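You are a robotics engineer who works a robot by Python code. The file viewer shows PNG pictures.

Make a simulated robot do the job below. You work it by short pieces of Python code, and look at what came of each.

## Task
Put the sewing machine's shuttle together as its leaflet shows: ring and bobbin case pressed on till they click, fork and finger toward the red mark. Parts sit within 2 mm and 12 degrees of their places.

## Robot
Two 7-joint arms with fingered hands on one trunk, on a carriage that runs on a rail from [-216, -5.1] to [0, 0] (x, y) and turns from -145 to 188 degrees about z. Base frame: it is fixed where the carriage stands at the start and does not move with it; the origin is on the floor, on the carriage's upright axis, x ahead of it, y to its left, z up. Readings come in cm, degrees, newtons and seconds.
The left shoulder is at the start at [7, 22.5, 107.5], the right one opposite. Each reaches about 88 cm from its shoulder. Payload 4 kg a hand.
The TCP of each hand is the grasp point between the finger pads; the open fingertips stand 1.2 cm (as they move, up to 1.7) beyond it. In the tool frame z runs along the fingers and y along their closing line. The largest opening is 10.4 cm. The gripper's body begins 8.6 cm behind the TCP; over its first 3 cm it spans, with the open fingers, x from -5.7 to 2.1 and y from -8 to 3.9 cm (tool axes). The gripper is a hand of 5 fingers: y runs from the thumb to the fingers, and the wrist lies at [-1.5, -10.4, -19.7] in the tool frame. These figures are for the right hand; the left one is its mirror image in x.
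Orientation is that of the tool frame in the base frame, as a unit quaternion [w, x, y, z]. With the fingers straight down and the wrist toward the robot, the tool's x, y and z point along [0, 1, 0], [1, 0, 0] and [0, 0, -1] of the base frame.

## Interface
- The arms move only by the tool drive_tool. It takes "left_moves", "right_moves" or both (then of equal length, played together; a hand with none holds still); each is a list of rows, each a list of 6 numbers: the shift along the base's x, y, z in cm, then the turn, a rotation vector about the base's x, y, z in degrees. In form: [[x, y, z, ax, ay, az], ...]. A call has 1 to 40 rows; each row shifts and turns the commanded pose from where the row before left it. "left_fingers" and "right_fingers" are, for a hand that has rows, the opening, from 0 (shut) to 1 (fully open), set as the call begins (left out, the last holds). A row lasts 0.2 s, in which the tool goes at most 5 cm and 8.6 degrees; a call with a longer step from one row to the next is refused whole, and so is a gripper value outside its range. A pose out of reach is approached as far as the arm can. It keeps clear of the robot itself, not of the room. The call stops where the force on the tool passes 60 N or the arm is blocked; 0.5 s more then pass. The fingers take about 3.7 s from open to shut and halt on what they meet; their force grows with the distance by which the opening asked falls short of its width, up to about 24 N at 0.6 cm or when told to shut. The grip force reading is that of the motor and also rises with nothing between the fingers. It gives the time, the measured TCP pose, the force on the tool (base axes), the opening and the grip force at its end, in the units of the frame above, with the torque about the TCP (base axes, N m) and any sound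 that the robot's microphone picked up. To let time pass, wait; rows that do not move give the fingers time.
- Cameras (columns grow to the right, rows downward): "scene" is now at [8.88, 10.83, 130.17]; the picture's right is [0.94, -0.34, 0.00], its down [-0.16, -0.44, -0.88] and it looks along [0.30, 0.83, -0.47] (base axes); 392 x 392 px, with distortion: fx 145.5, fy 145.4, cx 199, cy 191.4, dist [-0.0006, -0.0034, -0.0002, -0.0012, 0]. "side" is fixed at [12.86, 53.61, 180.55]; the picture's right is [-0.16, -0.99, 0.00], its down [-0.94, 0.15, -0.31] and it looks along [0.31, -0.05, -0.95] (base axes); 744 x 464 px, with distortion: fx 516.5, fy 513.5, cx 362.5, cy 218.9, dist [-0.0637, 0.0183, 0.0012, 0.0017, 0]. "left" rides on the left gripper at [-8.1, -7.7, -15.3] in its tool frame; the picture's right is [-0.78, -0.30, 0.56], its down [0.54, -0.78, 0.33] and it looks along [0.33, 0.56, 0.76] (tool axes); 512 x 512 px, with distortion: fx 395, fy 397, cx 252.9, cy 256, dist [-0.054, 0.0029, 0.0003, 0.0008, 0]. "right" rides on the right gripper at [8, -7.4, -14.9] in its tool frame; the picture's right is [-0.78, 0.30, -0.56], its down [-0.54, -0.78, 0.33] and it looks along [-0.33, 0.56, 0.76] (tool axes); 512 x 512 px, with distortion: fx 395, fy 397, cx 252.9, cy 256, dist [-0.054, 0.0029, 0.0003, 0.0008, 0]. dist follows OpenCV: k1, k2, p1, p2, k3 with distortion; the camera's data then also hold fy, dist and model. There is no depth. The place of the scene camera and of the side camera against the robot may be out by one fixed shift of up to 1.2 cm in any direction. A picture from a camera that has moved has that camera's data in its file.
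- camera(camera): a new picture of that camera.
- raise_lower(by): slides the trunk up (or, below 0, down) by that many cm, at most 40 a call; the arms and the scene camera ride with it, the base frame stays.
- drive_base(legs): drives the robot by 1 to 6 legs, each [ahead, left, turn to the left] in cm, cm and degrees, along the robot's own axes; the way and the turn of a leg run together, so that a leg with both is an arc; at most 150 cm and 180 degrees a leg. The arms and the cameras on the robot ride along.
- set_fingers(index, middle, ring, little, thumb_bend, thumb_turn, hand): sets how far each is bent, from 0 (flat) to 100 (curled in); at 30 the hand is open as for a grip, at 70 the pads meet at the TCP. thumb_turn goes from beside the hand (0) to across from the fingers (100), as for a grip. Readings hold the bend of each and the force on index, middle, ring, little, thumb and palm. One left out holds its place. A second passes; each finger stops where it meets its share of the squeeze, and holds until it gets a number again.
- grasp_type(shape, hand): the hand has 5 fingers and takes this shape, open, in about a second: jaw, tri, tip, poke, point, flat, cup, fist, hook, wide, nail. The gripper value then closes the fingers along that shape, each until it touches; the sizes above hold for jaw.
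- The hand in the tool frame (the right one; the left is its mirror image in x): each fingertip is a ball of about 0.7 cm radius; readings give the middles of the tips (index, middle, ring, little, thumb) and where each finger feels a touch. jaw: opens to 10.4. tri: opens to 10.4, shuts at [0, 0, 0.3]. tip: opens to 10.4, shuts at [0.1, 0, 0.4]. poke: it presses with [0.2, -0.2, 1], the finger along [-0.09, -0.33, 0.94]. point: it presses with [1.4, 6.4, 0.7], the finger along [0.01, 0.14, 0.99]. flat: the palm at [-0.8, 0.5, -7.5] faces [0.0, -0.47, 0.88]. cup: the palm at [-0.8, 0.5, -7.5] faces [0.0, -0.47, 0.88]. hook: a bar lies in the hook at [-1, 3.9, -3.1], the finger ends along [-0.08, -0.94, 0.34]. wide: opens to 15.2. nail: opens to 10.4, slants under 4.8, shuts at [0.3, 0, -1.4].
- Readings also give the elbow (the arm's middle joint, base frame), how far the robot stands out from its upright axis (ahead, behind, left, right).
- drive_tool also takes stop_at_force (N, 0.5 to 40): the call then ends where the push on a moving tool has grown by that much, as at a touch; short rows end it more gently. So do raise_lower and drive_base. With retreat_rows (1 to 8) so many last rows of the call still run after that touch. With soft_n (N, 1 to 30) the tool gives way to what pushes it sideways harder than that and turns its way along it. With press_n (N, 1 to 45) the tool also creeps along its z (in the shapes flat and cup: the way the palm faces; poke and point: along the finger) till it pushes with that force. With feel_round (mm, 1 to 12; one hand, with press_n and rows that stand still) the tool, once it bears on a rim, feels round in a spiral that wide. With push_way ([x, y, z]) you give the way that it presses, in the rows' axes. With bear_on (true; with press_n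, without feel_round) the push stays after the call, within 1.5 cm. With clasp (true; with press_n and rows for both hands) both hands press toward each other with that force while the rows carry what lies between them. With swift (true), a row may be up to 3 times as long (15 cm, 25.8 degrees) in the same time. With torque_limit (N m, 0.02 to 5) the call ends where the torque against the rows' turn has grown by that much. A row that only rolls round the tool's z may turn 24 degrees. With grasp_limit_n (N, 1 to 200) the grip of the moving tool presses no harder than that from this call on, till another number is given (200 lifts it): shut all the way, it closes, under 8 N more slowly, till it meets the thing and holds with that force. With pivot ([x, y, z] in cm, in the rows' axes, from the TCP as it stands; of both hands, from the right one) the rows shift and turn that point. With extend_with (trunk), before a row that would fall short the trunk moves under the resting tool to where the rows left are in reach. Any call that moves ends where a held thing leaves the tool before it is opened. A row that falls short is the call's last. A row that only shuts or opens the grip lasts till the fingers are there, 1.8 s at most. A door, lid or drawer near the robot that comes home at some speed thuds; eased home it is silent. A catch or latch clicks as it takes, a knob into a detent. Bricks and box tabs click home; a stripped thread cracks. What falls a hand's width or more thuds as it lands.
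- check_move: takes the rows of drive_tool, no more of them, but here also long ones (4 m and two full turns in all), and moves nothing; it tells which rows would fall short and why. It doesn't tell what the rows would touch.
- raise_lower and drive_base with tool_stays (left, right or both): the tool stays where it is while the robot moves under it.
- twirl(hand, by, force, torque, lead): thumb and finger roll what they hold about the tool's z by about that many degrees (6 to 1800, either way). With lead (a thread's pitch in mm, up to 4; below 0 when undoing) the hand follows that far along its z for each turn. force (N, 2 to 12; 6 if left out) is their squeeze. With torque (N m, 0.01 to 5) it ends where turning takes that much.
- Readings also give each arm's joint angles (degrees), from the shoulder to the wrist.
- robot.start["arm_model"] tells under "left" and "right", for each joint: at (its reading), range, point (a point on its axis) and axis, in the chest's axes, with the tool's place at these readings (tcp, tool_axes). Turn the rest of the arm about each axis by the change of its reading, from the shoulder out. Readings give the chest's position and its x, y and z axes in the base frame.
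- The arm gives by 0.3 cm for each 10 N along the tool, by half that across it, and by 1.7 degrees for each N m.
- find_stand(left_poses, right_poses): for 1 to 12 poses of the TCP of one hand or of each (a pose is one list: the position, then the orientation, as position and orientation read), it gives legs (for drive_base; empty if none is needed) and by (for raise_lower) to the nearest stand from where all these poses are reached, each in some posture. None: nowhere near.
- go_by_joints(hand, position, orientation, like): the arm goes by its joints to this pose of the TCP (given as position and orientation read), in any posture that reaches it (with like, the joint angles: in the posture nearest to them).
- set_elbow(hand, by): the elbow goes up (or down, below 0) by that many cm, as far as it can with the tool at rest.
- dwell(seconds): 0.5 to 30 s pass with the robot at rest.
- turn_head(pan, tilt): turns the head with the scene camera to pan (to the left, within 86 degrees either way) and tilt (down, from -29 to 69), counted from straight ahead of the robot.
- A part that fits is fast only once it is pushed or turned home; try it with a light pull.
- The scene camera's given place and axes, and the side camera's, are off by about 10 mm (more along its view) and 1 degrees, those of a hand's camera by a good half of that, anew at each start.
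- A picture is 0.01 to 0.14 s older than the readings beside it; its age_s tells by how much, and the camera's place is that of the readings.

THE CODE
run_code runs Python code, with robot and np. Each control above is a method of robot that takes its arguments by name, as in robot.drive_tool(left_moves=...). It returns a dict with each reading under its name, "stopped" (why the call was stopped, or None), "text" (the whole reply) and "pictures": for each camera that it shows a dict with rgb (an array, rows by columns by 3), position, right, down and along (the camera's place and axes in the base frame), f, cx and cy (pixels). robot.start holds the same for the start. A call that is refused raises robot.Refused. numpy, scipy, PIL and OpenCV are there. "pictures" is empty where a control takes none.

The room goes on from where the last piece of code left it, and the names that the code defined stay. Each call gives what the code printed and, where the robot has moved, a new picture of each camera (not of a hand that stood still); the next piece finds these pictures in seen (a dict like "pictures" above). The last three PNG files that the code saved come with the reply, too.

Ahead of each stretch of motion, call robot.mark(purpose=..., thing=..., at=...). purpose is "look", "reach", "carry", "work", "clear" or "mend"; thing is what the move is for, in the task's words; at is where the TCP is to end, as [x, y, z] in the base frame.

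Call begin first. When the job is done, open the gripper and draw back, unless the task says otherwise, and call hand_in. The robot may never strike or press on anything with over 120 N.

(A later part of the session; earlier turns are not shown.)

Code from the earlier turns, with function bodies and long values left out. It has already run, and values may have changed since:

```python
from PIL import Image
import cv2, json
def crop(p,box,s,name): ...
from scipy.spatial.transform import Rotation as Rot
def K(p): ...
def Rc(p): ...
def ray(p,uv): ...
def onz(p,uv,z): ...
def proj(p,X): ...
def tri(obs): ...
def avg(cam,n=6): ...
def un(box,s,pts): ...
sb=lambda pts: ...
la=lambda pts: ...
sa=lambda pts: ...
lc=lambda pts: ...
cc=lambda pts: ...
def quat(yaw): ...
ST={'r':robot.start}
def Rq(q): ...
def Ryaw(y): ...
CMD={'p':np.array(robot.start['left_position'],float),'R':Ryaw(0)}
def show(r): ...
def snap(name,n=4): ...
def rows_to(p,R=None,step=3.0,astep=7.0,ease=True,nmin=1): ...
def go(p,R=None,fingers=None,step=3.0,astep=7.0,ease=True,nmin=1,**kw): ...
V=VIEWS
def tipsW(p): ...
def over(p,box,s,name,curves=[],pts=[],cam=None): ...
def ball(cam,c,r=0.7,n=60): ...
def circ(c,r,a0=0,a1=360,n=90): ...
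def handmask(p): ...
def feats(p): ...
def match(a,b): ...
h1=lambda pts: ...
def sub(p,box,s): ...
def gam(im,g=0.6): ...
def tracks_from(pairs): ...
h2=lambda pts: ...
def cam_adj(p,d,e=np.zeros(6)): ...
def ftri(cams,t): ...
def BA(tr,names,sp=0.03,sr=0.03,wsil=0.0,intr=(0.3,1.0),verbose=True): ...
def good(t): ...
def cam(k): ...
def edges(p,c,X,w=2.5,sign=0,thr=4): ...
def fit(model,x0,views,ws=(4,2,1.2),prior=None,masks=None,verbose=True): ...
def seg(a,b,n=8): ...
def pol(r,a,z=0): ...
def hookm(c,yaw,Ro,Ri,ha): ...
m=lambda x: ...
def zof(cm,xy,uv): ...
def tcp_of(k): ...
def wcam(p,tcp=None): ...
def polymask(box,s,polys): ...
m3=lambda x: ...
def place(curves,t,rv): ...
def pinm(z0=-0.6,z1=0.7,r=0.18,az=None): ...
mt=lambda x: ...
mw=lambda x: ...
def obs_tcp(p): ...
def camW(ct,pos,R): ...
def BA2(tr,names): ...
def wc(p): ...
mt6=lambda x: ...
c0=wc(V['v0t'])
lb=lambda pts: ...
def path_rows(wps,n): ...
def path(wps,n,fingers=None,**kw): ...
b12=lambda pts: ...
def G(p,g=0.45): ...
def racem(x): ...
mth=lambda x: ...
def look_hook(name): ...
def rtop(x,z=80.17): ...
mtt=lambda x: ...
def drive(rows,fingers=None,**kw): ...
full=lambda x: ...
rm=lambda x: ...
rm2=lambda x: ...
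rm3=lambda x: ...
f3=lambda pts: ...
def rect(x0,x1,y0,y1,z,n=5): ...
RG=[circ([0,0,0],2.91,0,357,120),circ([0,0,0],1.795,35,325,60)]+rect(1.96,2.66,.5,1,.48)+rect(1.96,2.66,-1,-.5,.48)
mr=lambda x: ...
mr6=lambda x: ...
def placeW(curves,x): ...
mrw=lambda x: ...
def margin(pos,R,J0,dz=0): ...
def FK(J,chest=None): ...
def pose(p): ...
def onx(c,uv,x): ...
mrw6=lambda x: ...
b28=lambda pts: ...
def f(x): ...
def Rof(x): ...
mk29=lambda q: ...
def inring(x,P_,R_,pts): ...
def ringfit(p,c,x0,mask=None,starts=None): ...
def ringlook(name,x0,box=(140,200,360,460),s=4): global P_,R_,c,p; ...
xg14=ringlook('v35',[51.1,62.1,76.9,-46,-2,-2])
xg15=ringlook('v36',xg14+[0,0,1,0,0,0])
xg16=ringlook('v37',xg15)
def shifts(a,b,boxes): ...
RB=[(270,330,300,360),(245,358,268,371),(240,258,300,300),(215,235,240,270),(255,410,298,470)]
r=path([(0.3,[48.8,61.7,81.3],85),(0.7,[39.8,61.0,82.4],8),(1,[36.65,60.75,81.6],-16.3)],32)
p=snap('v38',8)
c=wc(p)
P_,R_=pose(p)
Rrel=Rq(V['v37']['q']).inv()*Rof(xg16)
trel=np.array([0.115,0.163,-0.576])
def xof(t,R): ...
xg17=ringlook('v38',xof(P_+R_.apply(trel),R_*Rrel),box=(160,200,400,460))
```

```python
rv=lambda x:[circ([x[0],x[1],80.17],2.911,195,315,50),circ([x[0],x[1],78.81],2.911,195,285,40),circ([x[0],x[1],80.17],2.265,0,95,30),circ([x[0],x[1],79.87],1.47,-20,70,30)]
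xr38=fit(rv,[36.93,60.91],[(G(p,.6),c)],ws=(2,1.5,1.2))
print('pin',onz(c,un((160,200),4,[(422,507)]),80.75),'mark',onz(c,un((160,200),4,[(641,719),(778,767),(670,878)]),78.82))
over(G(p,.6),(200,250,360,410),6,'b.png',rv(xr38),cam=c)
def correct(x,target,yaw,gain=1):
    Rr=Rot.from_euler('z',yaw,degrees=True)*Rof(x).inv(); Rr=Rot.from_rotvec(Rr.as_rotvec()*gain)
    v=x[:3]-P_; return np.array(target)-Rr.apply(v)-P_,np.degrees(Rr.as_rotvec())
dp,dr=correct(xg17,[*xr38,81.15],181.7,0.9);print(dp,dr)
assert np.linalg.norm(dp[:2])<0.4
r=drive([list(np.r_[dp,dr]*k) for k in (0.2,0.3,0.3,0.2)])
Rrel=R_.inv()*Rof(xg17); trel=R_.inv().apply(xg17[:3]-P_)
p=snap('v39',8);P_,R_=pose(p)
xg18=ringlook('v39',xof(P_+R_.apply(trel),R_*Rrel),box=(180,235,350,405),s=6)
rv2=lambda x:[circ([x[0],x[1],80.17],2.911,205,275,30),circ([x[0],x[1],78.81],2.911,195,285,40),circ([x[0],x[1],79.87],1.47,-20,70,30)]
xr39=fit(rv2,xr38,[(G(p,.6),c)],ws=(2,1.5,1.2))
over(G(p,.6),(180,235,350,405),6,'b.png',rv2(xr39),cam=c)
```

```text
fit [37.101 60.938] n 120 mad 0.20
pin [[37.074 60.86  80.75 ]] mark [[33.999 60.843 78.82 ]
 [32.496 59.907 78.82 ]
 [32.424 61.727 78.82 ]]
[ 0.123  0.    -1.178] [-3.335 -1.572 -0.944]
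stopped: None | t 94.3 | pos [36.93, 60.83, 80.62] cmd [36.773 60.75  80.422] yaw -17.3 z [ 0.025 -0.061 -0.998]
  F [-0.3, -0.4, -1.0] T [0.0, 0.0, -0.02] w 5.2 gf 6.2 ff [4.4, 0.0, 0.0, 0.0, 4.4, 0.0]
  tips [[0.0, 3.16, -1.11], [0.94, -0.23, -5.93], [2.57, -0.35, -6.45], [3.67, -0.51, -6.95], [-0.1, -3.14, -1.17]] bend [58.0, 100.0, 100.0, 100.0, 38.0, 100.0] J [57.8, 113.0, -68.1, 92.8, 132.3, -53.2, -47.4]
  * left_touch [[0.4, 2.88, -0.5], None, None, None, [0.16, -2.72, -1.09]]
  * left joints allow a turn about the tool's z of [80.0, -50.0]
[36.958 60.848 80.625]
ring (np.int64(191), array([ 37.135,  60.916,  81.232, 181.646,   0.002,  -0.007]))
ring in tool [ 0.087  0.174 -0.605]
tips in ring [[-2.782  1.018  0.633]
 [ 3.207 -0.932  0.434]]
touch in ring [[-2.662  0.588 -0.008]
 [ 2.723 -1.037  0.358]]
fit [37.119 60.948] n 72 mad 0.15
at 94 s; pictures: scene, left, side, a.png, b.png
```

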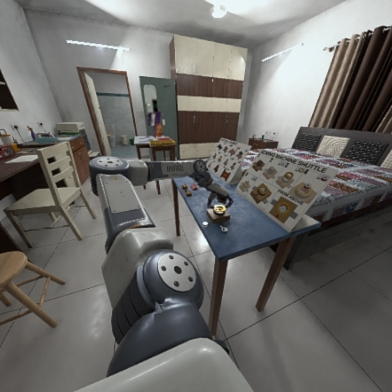

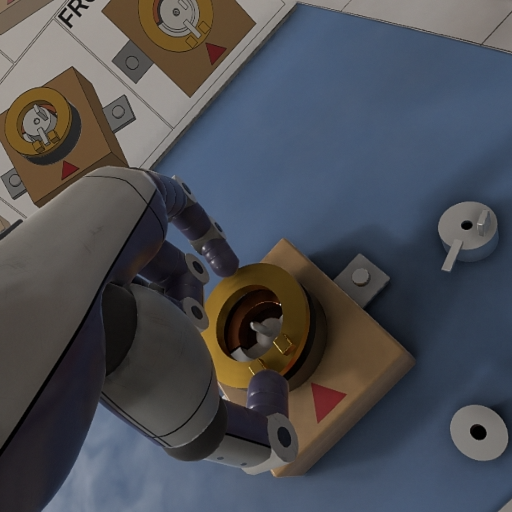

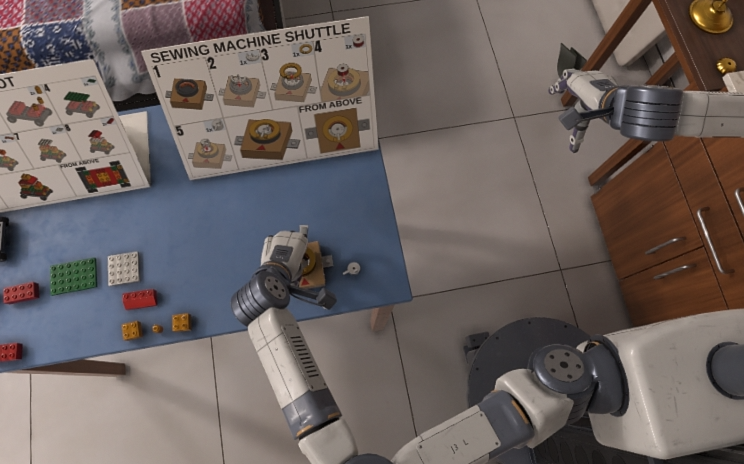

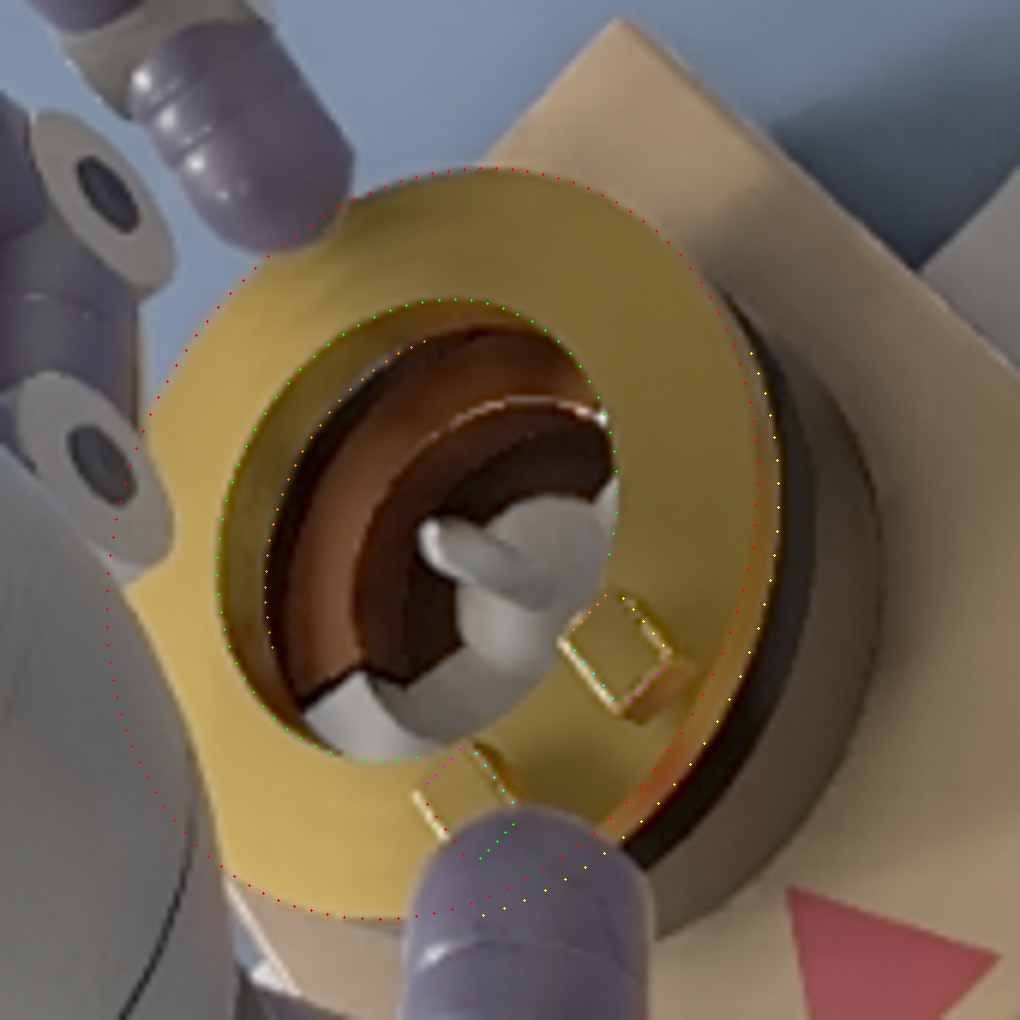

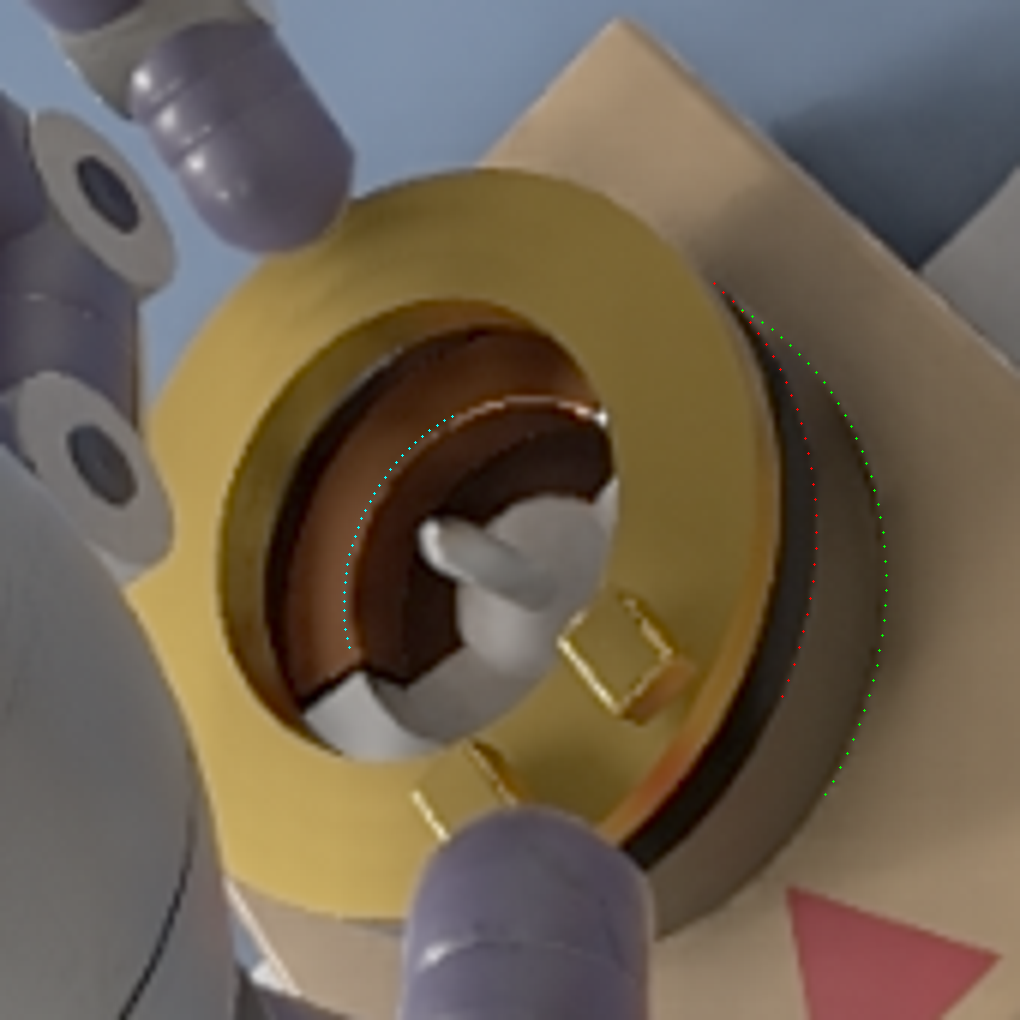

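```python
r=drive([[-0.04,0,-0.12],[0,0,-0.1]]+[[0,0,-0.05]]*14,stop_at_force=2.5)
def ringnow(name):
    global P_,R_,Rrel,trel
    p=snap(name,8);P_,R_=pose(p)
    x=ringlook(name,xof(P_+R_.apply(trel),R_*Rrel),box=(180,235,350,405),s=6)
    Rrel=R_.inv()*Rof(x); trel=R_.inv().apply(x[:3]-P_)
    return x
xg19=ringnow('v40')
def basem(x): 
    return placeW([seg([-3.1,0,78.82],[-4.64,0.91,78.82]),seg([-3.1,0,78.82],[-4.64,-0.91,78.82]),seg([-4.64,-.91,78.82],[-4.64,0.91,78.82]),circ([0,0,78.81],2.911,195,285,40)],[x[0],x[1],0,1.7])
for k in ['v38','v39','v40']: fit(basem,xr38,[(G(V[k],.6),wc(V[k]))],ws=(2.5,1.5,1.2))
```

```text
stopped: stopped in row 13 (left hand): the force on the tool changed by as much as was asked; the commanded pose now lies on the row's line, as far along as the tool got | t 97.5 | pos [36.96, 60.79, 80.0] cmd [36.733 60.75  79.843] yaw -17.3 z [ 0.025 -0.061 -0.998]
  F [-0.7, -1.7, -0.5] T [0.04, 0.01, 0.01] w 5.22 gf 5.8 ff [4.3, 0.1, 0.1, 0.0, 4.1, 0.0]
  tips [[0.0, 3.16, -1.11], [0.94, -0.23, -5.93], [2.57, -0.35, -6.45], [3.67, -0.51, -6.95], [0.04, -3.35, -1.05]] bend [58.0, 100.0, 100.0, 100.0, 38.0, 100.0] J [57.9, 112.9, -69.0, 92.9, 132.4, -52.5, -47.9]
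  * left_touch [[0.39, 2.88, -0.45], None, None, None, [0.14, -2.73, -1.1]]
  * left joints allow a turn about the tool's z of [80.0, -50.0]
  * heard snap
  * stopped in row 13 (left hand) the force on the tool changed by as much as was asked; the commanded pose now lies on the row's line, as far along as the tool got
[36.913 60.844 80.019]
ring (np.int64(199), array([ 37.097,  60.934,  80.624, 181.298,   0.218,  -0.062]))
ring in tool [ 0.11   0.174 -0.605]
tips in ring [[-2.782  1.021  0.636]
 [ 3.37  -1.084  0.3  ]]
touch in ring [[-2.656  0.606 -0.055]
 [ 2.752 -0.984  0.37 ]]
fit [37.111 60.944] n 61 mad 0.11
fit [37.114 60.957] n 62 mad 0.19
fit [37.116 60.962] n 61 mad 0.11
at 97 s; pictures: scene, left, side, a.png
```

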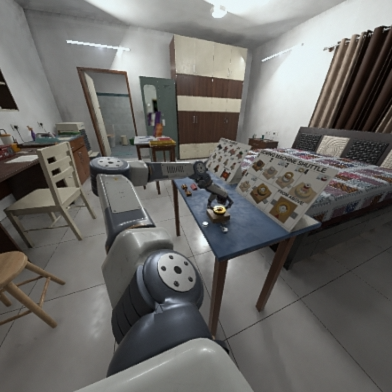

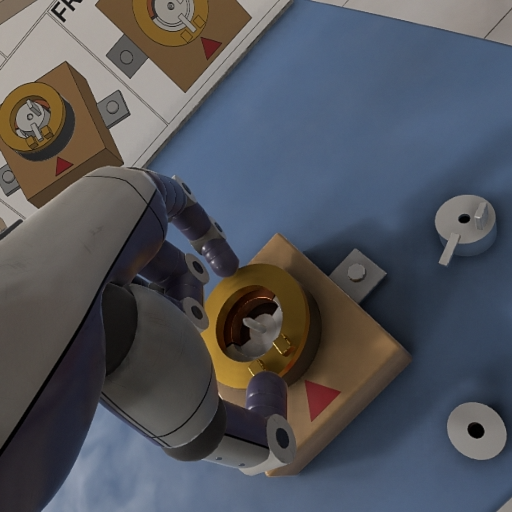

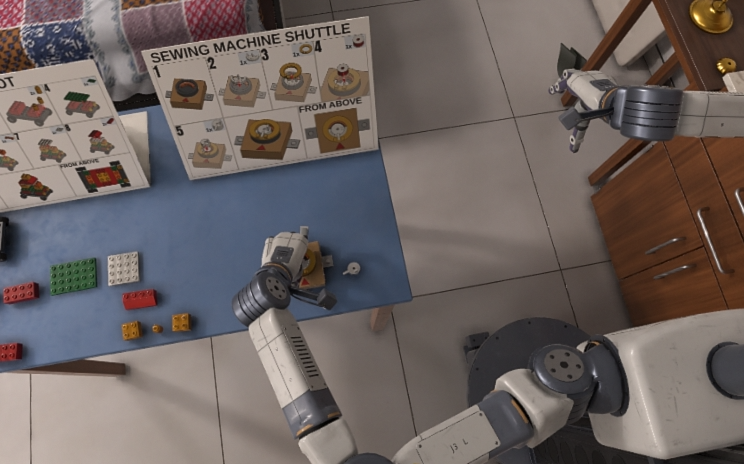

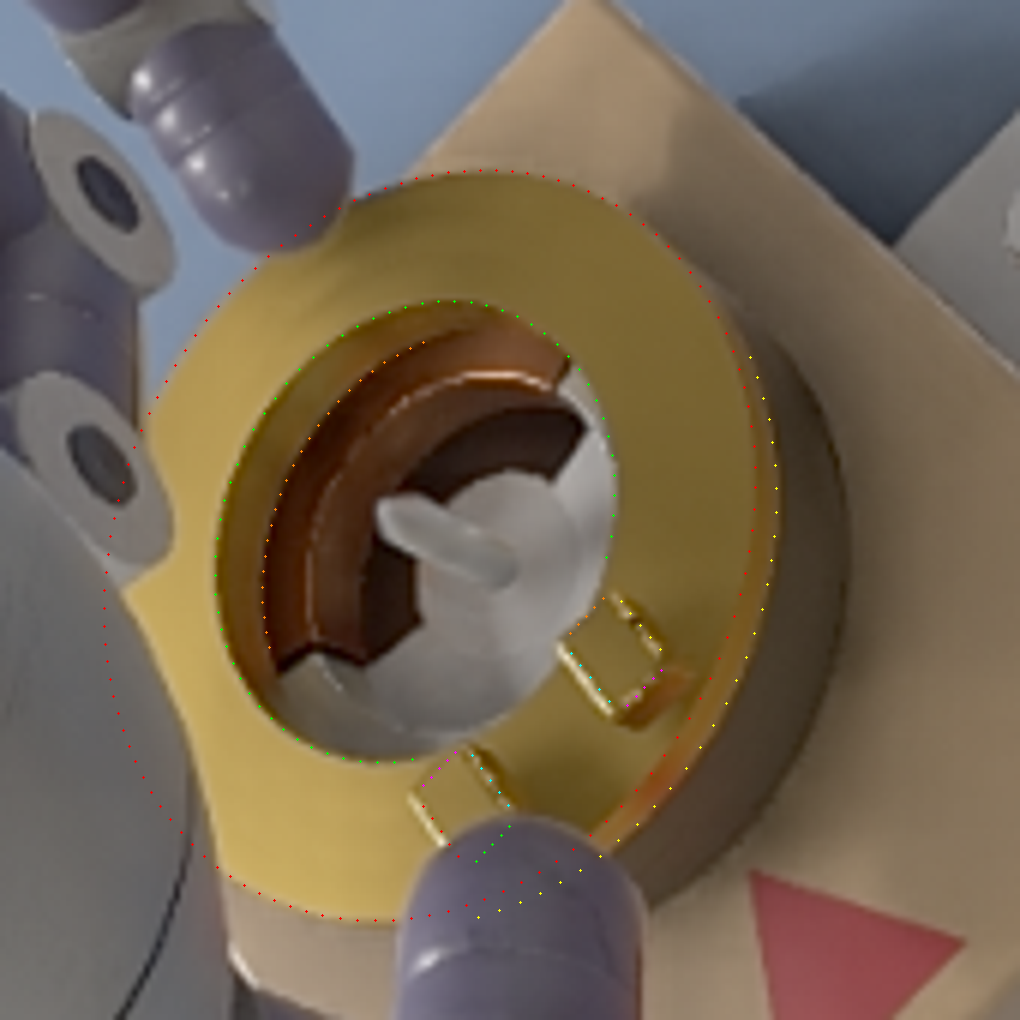

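```python
robot.mark(purpose='work',thing='ring',at=[36.95,60.8,79.9])
r=drive([[0,0,-0.07]]*3+[[0,0,0]]*2)
xg20=ringnow('v41');fit(basem,xr38,[(G(p,.6),c)],ws=(2.5,1.5,1.2))
r=drive([[0,0,0.1],[0,0,0.1],[0,0,0.05],[0,0,0.04],[0,0,0],[0,0,0],[0,0,0]])
xg21=ringnow('v42');fit(basem,xr38,[(G(p,.6),c)],ws=(2.5,1.5,1.2))
```

```text
stopped: None | t 98.5 | pos [36.97, 60.78, 79.97] cmd [36.733 60.75  79.633] yaw -17.3 z [ 0.026 -0.063 -0.998]
  F [-0.5, -0.5, 2.1] T [0.0, 0.01, 0.02] w 5.22 gf 5.7 ff [4.5, 0.1, 0.0, 0.0, 4.3, 0.0]
  tips [[0.0, 3.16, -1.11], [0.94, -0.23, -5.93], [2.57, -0.35, -6.45], [3.67, -0.51, -6.95], [0.04, -3.35, -1.05]] bend [58.0, 100.0, 100.0, 100.0, 38.0, 100.0] J [57.9, 112.9, -69.2, 93.0, 132.5, -52.3, -47.9]
  * left_mean force [0.1, -0.13, 1.5]
  * left_touch [[0.41, 2.97, -0.48], None, None, None, [0.07, -2.7, -1.14]]
  * right_mean force [0.45, 0.14, 0.21]
  * left joints allow a turn about the tool's z of [80.0, -50.0]
[36.917 60.806 79.951]
ring (np.int64(204), array([ 37.088,  60.906,  80.587, 181.036,   0.129,   0.024]))
ring in tool [ 0.113  0.161 -0.636]
tips in ring [[-2.797  1.017  0.613]
 [ 3.363 -1.059  0.26 ]]
touch in ring [[-2.762  0.61  -0.046]
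 [ 2.74  -0.889  0.377]]
fit [37.096 60.925] n 63 mad 0.10
stopped: stopped in row 6 (left hand): the held thing left the tool; the commanded pose is now the measured one | t 100.4 | pos [36.53, 60.93, 80.02] cmd [36.733 60.75  79.923] yaw -17.0 z [ 0.025 -0.064 -0.998]
  F [-6.4, 0.8, -0.3] T [-0.03, -0.05, -0.02] w 3.45 gf 6.0 ff [0.1, 0.0, 0.1, 0.1, 6.8, 0.0]
  tips [[-0.19, 2.15, -1.49], [0.94, -0.23, -5.93], [2.57, -0.35, -6.45], [3.67, -0.51, -6.95], [-0.21, -2.75, -1.5]] bend [71.0, 100.0, 100.0, 100.0, 44.0, 100.0] J [58.1, 113.4, -69.4, 93.0, 132.7, -52.6, -48.2]
  * left_mean force [-3.37, 0.72, -0.94]
  * left_touch [None, None, None, None, [0.16, -2.2, -0.66]]
  * right_mean force [-0.25, -0.09, 0.2]
  * left joints allow a turn about the tool's z of [80.0, -50.0]
  * stopped in row 6 (left hand) the held thing left the tool; the commanded pose is now the measured one
[36.508 61.021 80.073]
ring (np.int64(56), array([ 36.463,  61.022,  81.049, 181.263,  -3.095,   1.898]))
ring in tool [-0.065 -0.002 -0.975]
tips in ring [[-1.969  0.793  0.638]
 [ 2.678 -0.737  0.363]]
touch in ring [[ 1.992 -0.905 -0.441]]
fit [37.207 60.898] n 62 mad 0.10
at 101 s; pictures: scene, left, side, a.png
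```

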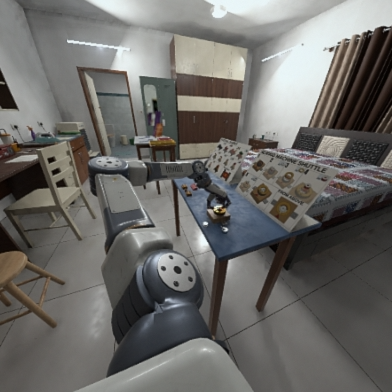

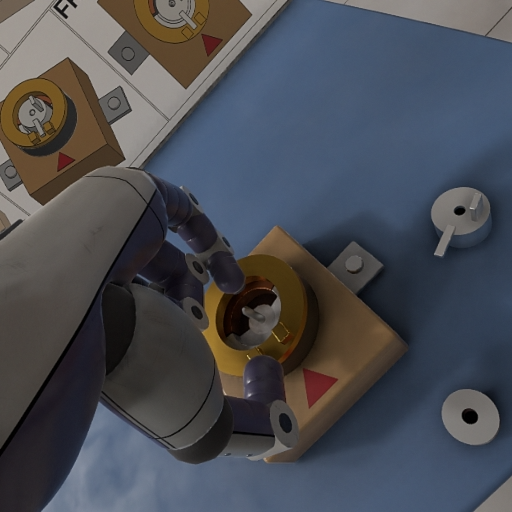

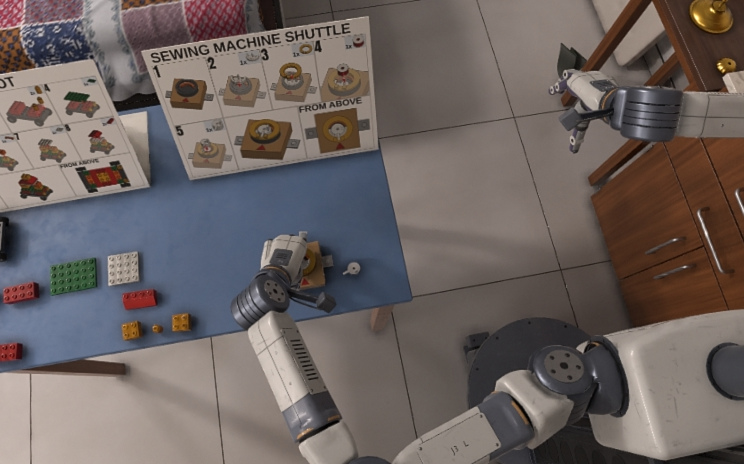

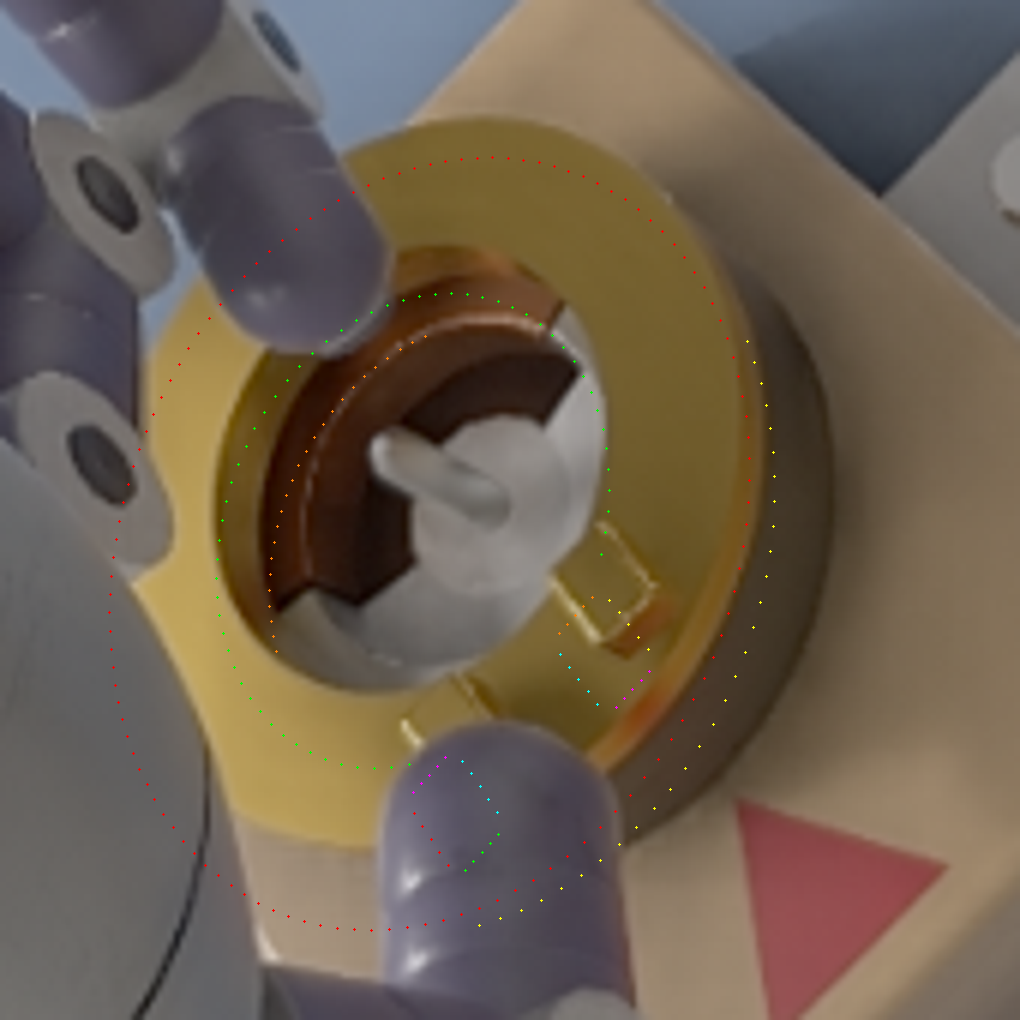

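```python
xg21=ringlook('v42',[37.2,60.89,80.58,181,0,0],box=(180,235,350,405),s=6)
W=Image.new('RGB',(1500,900))
W.paste(sub(G(V['v40'],.6),(425,185,505,275),10),(0,0));W.paste(sub(G(V['v40'],.6),(442,392,512,468),10),(800,0));W.save('a.png')
W=Image.new('RGB',(1500,800))
W.paste(sub(G(V['v0t'],.6),(320,405,360,445),20),(0,0));W.paste(sub(G(V['v0t'],.6),(302,482,337,512),20),(800,0));W.save('b.png')
c40=wc(V['v40'])
print('bob',tri([(c0,lb([(644,805)])[0]),(c40,(475,430)),(wc(V['v38']),(477.5,425.7))]))
print('case',tri([(c0,lb([(821,268)])[0]),(c40,(463.7,218)),(wc(V['v38']),(469.5,226))]))
```

```text
[36.508 61.021 80.073]
ring (np.int64(175), array([ 37.195,  60.882,  80.597, 181.681,   0.113,  -0.017]))
ring in tool [ 0.041  0.719 -0.497]
tips in ring [[-1.257  0.611  1.065]
 [ 3.387 -0.94   0.867]]
touch in ring [[ 2.728 -1.058  0.032]]
bob (array([28.453, 57.145, 77.081]), [array([-0. , -0.1]), array([ 0.3, -0.3]), array([-0.1,  0.5])])
case (array([34.694, 50.652, 77.41 ]), [array([-0.,  0.]), array([0.1, 0.4]), array([-0.1, -0.4])])
at 101 s; pictures: a.png, b.png
```

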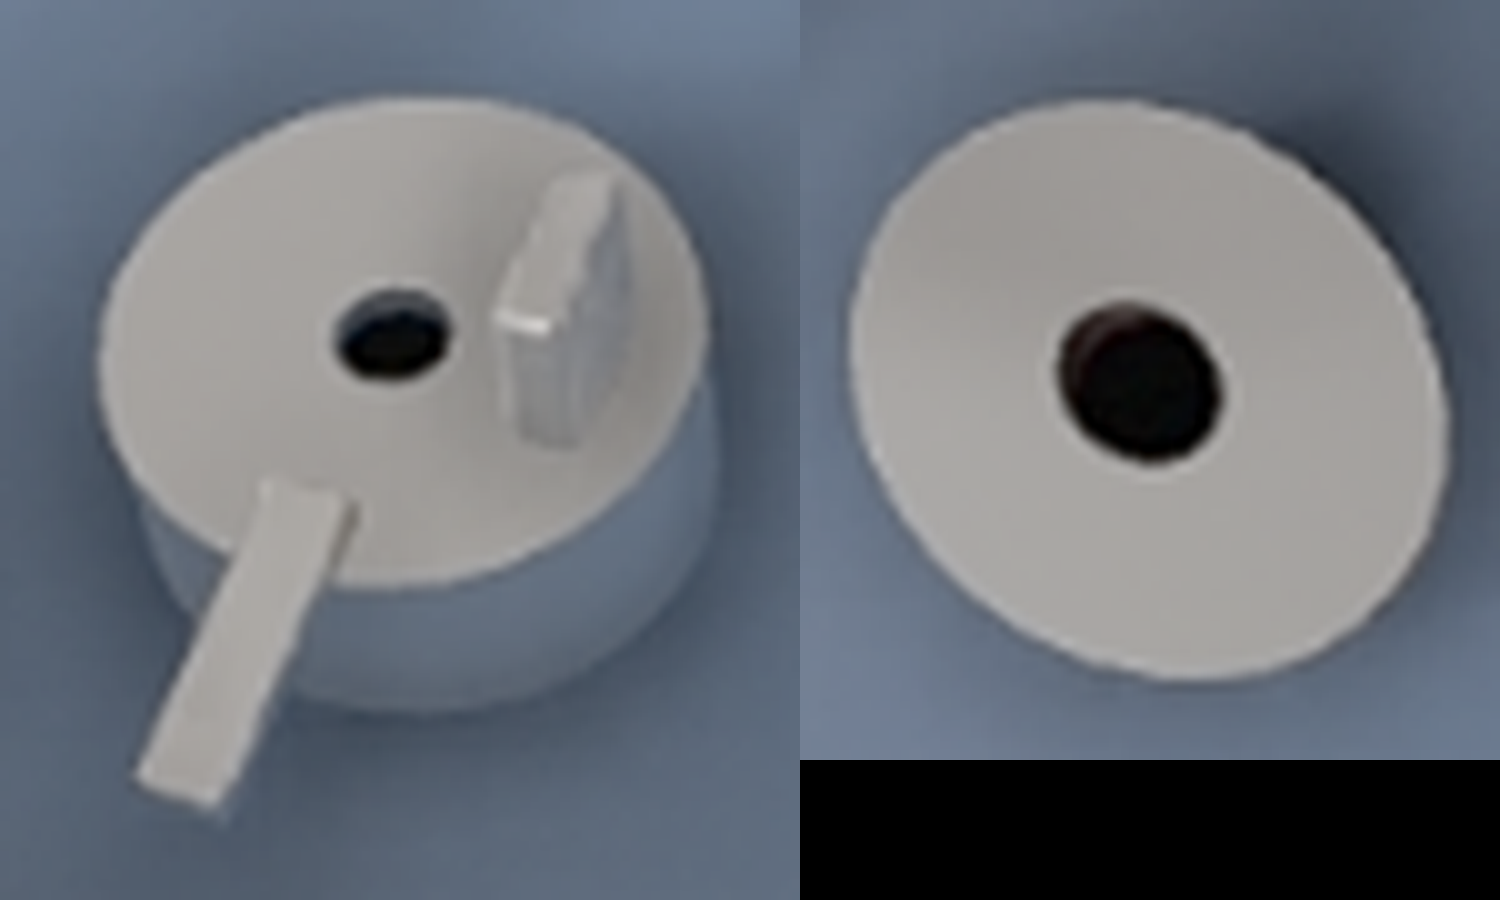

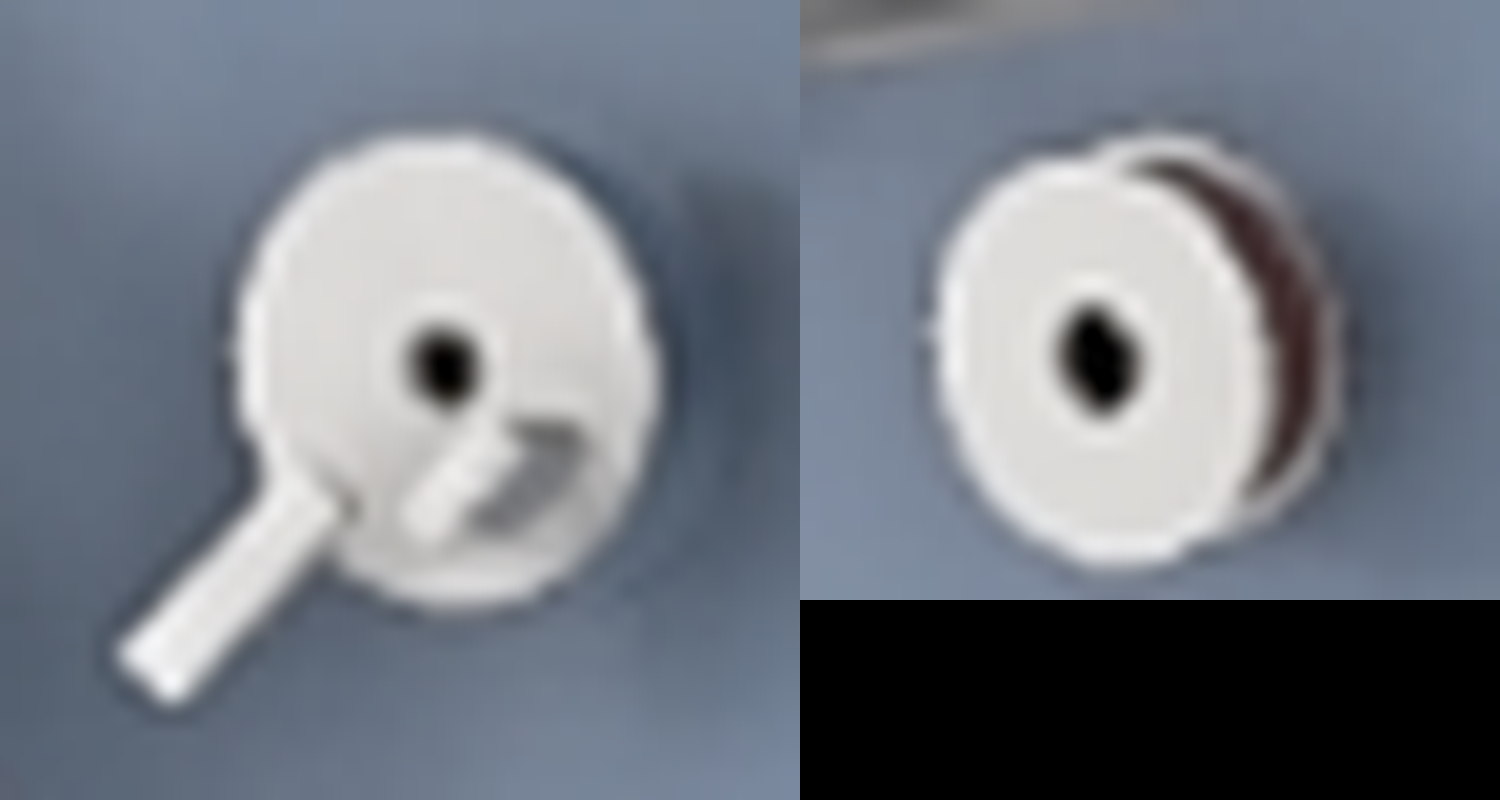

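```python
vs=[(G(V[k],.6),wc(V[k])) for k in ['v38','v39','v40']]
bm=lambda x:[circ([x[0],x[1],77.1],x[2],0,355,60),circ([x[0],x[1],77.1],x[3],0,345,24)]
xb=fit(bm,[28.45,57.15,1.05,0.29],vs,ws=(2.5,1.5))
cm=lambda x:[circ([x[0],x[1],77.4],x[2],125,455,60),circ([x[0],x[1],77.4],x[3],0,345,24)]
xc=fit(cm,[34.69,50.65,1.28,0.25],vs[2:],ws=(2.5,1.5))
b40=lambda pts:un((425,185),10,pts)
print('finger',onz(c40,b40([(263,480),(345,495),(213,808),(135,775)]),77.6)-[*xc[:2],0])
print('latch top',onz(c40,b40([(495,315),(552,328),(615,175),(562,168)]),78.4)-[*xc[:2],0],'foot',onz(c40,b40([(520,437),(577,448),(637,285)]),77.4)-[*xc[:2],0])
robot.mark(purpose='clear',thing='ring',at=[35.5,60.3,83.5])
CMD['p']=np.array([36.4,60.85,79.95]);CMD['yaw']=-17.2
r=drive([[0.1,0,0],[0.1,0,0.1]],fingers=0.66)
robot.mark(purpose='reach',thing='bobbin',at=[28.45,57.15,77.3])
r=path([(0.25,[36.2,60.7,83.0],-5),(1,[28.6,57.1,82.8],80)],18)
r=robot.grasp_type(shape='tri',hand='left');show(r)
p=snap('v43')
```

```text
fit [28.446 57.14   1.032  0.284] n 252 mad 0.15
fit [34.71  50.641  1.271  0.239] n 84 mad 0.09
finger [[-0.134  0.942 77.6  ]
 [-0.458  0.794 77.6  ]
 [-1.044  2.275 77.6  ]
 [-0.686  2.363 77.6  ]]
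latch top [[-0.697  0.031 78.4  ]
 [-0.917 -0.049 78.4  ]
 [-0.639 -0.759 78.4  ]
 [-0.446 -0.67  78.4  ]] foot [[-0.764  0.083 77.4  ]
 [-0.984 -0.011 77.4  ]
 [-0.655 -0.78  77.4  ]]
stopped: None | t 102.2 | pos [36.63, 61.08, 81.22] cmd [36.6  60.85 80.05] yaw -16.8 z [ 0.041 -0.062 -0.997]
  F [-13.4, 3.1, 19.3] T [-0.21, -0.29, -0.06] w 6.87 gf 0.0 ff [23.9, 0.0, 0.1, 0.0, 0.0, 0.1]
  tips [[-0.22, 2.31, 0.0], [0.9, -0.35, -4.73], [2.51, -0.73, -5.54], [3.62, -0.79, -6.44], [0.15, -4.25, 0.03]] bend [60.0, 93.0, 96.0, 98.0, 39.0, 100.0] J [58.4, 113.5, -68.3, 92.5, 132.9, -53.3, -48.0]
  * left_touch [[-0.51, 2.28, 0.89], None, None, None, None]
  * left joints allow a turn about the tool's z of [80.0, -50.0]
max step 0.96 8.7
Traceback (most recent call last):
  File "code69", line 14, in <module>
    r=path([(0.25,[36.2,60.7,83.0],-5),(1,[28.6,57.1,82.8],80)],18)
  File "code28", line 15, in path
    return drive(rows,fingers,**kw)
  File "code34", line 7, in drive
    r=robot.drive_tool(left_moves=rows,**kw)
Refused: row 11 steps farther than a row can; nothing moved
at 102 s; pictures: scene, left, side
```

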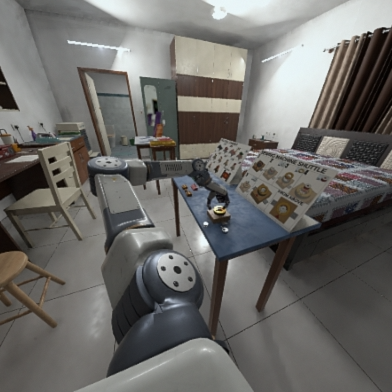

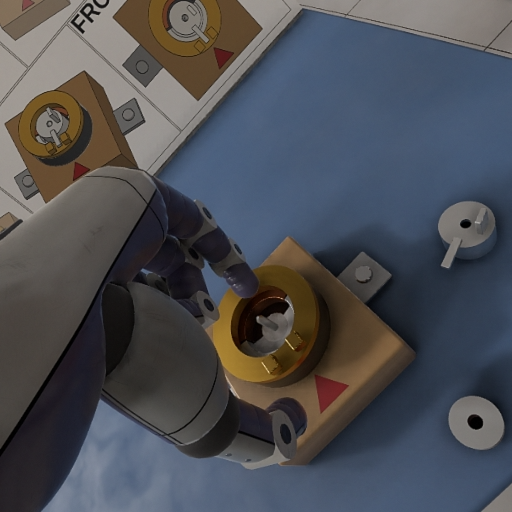

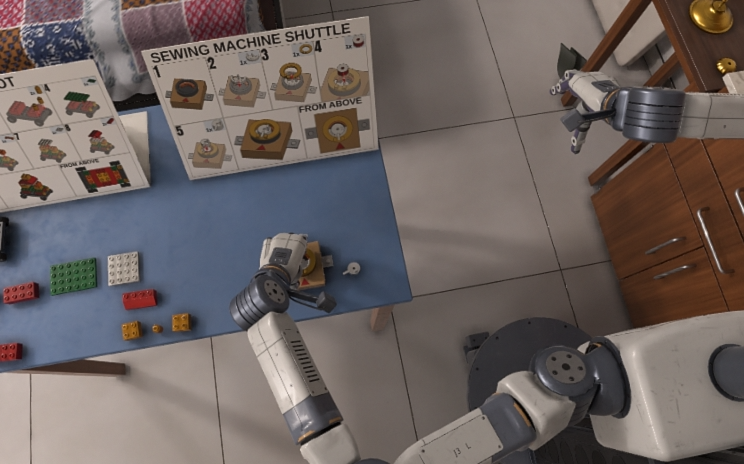

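```python
r=path([(0.25,[36.3,60.75,83.3],-10),(1,[28.6,57.1,82.8],80)],21)
r=robot.grasp_type(shape='tri',hand='left');show(r)
p=snap('v43');c=wc(p);P_,R_=pose(p);print(P_)
xb2=fit(bm,xb,[(G(p,.6),c)],ws=(4,2.5,1.5))
```

```text
max step 0.92 8.1
stopped: None | t 106.9 | pos [29.06, 57.24, 82.96] cmd [28.6 57.1 82.8] yaw 80.1 z [ 0.004 -0.002 -1.   ]
  F [-0.6, 0.6, -0.6] T [0.01, 0.0, 0.01] w 6.95 gf 0.0 ff [0.0, 0.0, 0.0, 0.1, 0.0, 0.0]
  tips [[0.03, 4.21, 0.23], [0.9, -0.35, -4.73], [2.52, -0.73, -5.6], [3.66, -0.87, -6.21], [0.26, -4.16, 0.12]] bend [44.0, 93.0, 95.0, 96.0, 42.0, 100.0] J [28.1, 134.1, -46.4, 130.3, 74.4, -63.7, 105.9]
  * left joints allow a turn about the tool's z of [190.0, -130.0]
stopped: None | t 107.8 | pos [29.08, 57.24, 82.95] cmd [28.6 57.1 82.8] yaw 80.1 z [ 0.004 -0.004 -1.   ]
  F [0.4, -0.6, 0.5] T [-0.03, -0.03, 0.02] w 9.4 gf 0.0 ff [0.1, 0.0, 0.0, 0.1, 0.0, 0.1]
  tips [[-0.76, 5.82, 0.29], [0.88, 5.28, 0.42], [2.52, -0.73, -5.6], [3.66, -0.87, -6.21], [0.03, -5.92, 0.16]] bend [32.0, 34.0, 95.0, 96.0, 33.0, 97.0] J [28.1, 134.1, -46.4, 130.3, 74.4, -63.7, 105.8]
[29.076 57.186 82.958]
fit [28.396 57.285  1.033  0.267] n 84 mad 0.09
at 108 s; pictures: scene, right, left, side
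```

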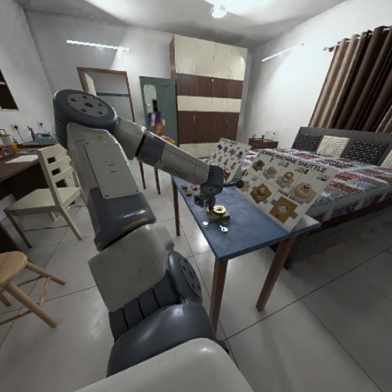

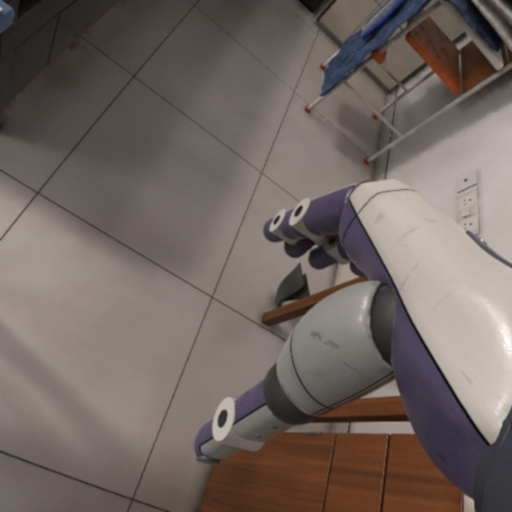

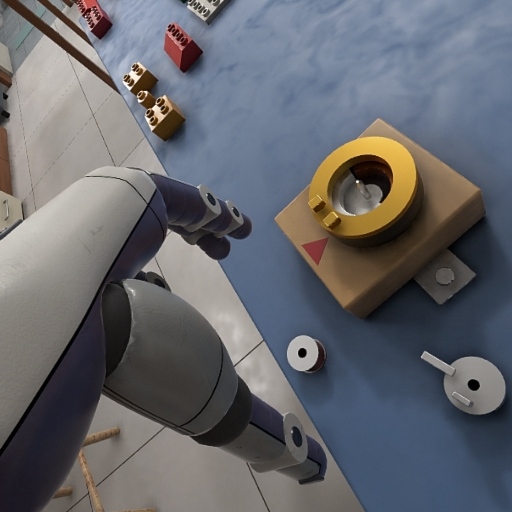

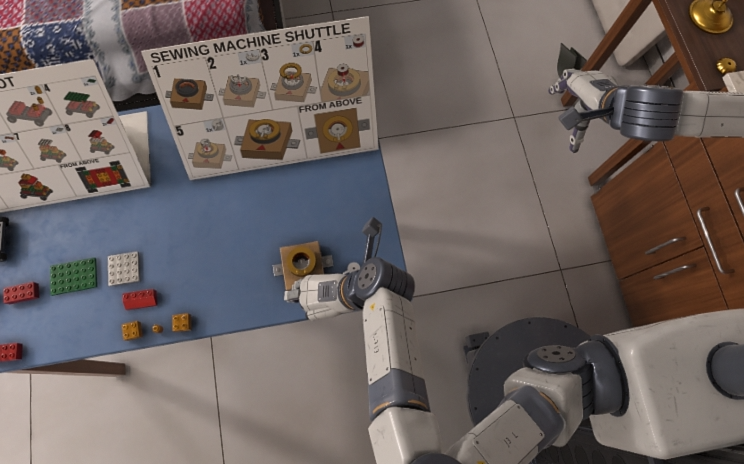

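```python
xg22,_=ringfit(p,c,np.array([36.95,61.0,80.58,181.7,0,0]))
off=P_-CMD['p']
tg=np.r_[xb2[:2],78.9]-Ryaw(80).apply([0.03,0.1,0])-off
r=path([(1,tg,80)],15,fingers=0.29)
p=snap('v44');c=wc(p);P_,R_=pose(p);print(P_)
bm2=lambda x:[circ([x[0],x[1],77.1],1.033,0,355,60),circ([x[0],x[1],77.1],0.275,0,345,24)]
xb3=fit(bm2,xb2[:2],[(G(p,.6),c)],ws=(4,2.5,1.5));print('bobbin in tool',R_.inv().apply(np.r_[xb3,77.1]-P_))
over(G(p,.6),(195,255,335,415),6,'a.png',bm2(xb3)+[circ([*xb3,76.0],1.033)],cam=c)
```

```text
ring (np.int64(243), array([ 37.048,  61.096,  80.565, 179.175,   0.343,  -0.113]))
max step 0.41 0.0
stopped: None | t 112.4 | pos [28.31, 57.03, 78.83] cmd [27.932 57.095 78.742] yaw 80.1 z [ 0.004 -0.004 -1.   ]
  F [-0.1, 0.1, 0.3] T [0.01, 0.03, 0.01] w 3.15 gf 0.0 ff [0.0, 0.0, 0.0, 0.0, 0.1, 0.0]
  tips [[-0.81, 2.2, 0.39], [0.9, 2.19, 0.38], [2.52, -0.73, -5.6], [3.6, -0.78, -6.08], [0.03, -2.32, 0.32]] bend [58.0, 58.0, 95.0, 96.0, 58.0, 100.0] J [27.2, 130.6, -52.1, 132.0, 65.8, -61.9, 112.3]
  * left joints allow a turn about the tool's z of [360.0, -130.0]
[28.331 57.103 78.862]
fit [28.37  57.213] n 83 mad 0.10
bobbin in tool [-0.011  0.121  1.762]
at 112 s; pictures: scene, left, side, a.png
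```

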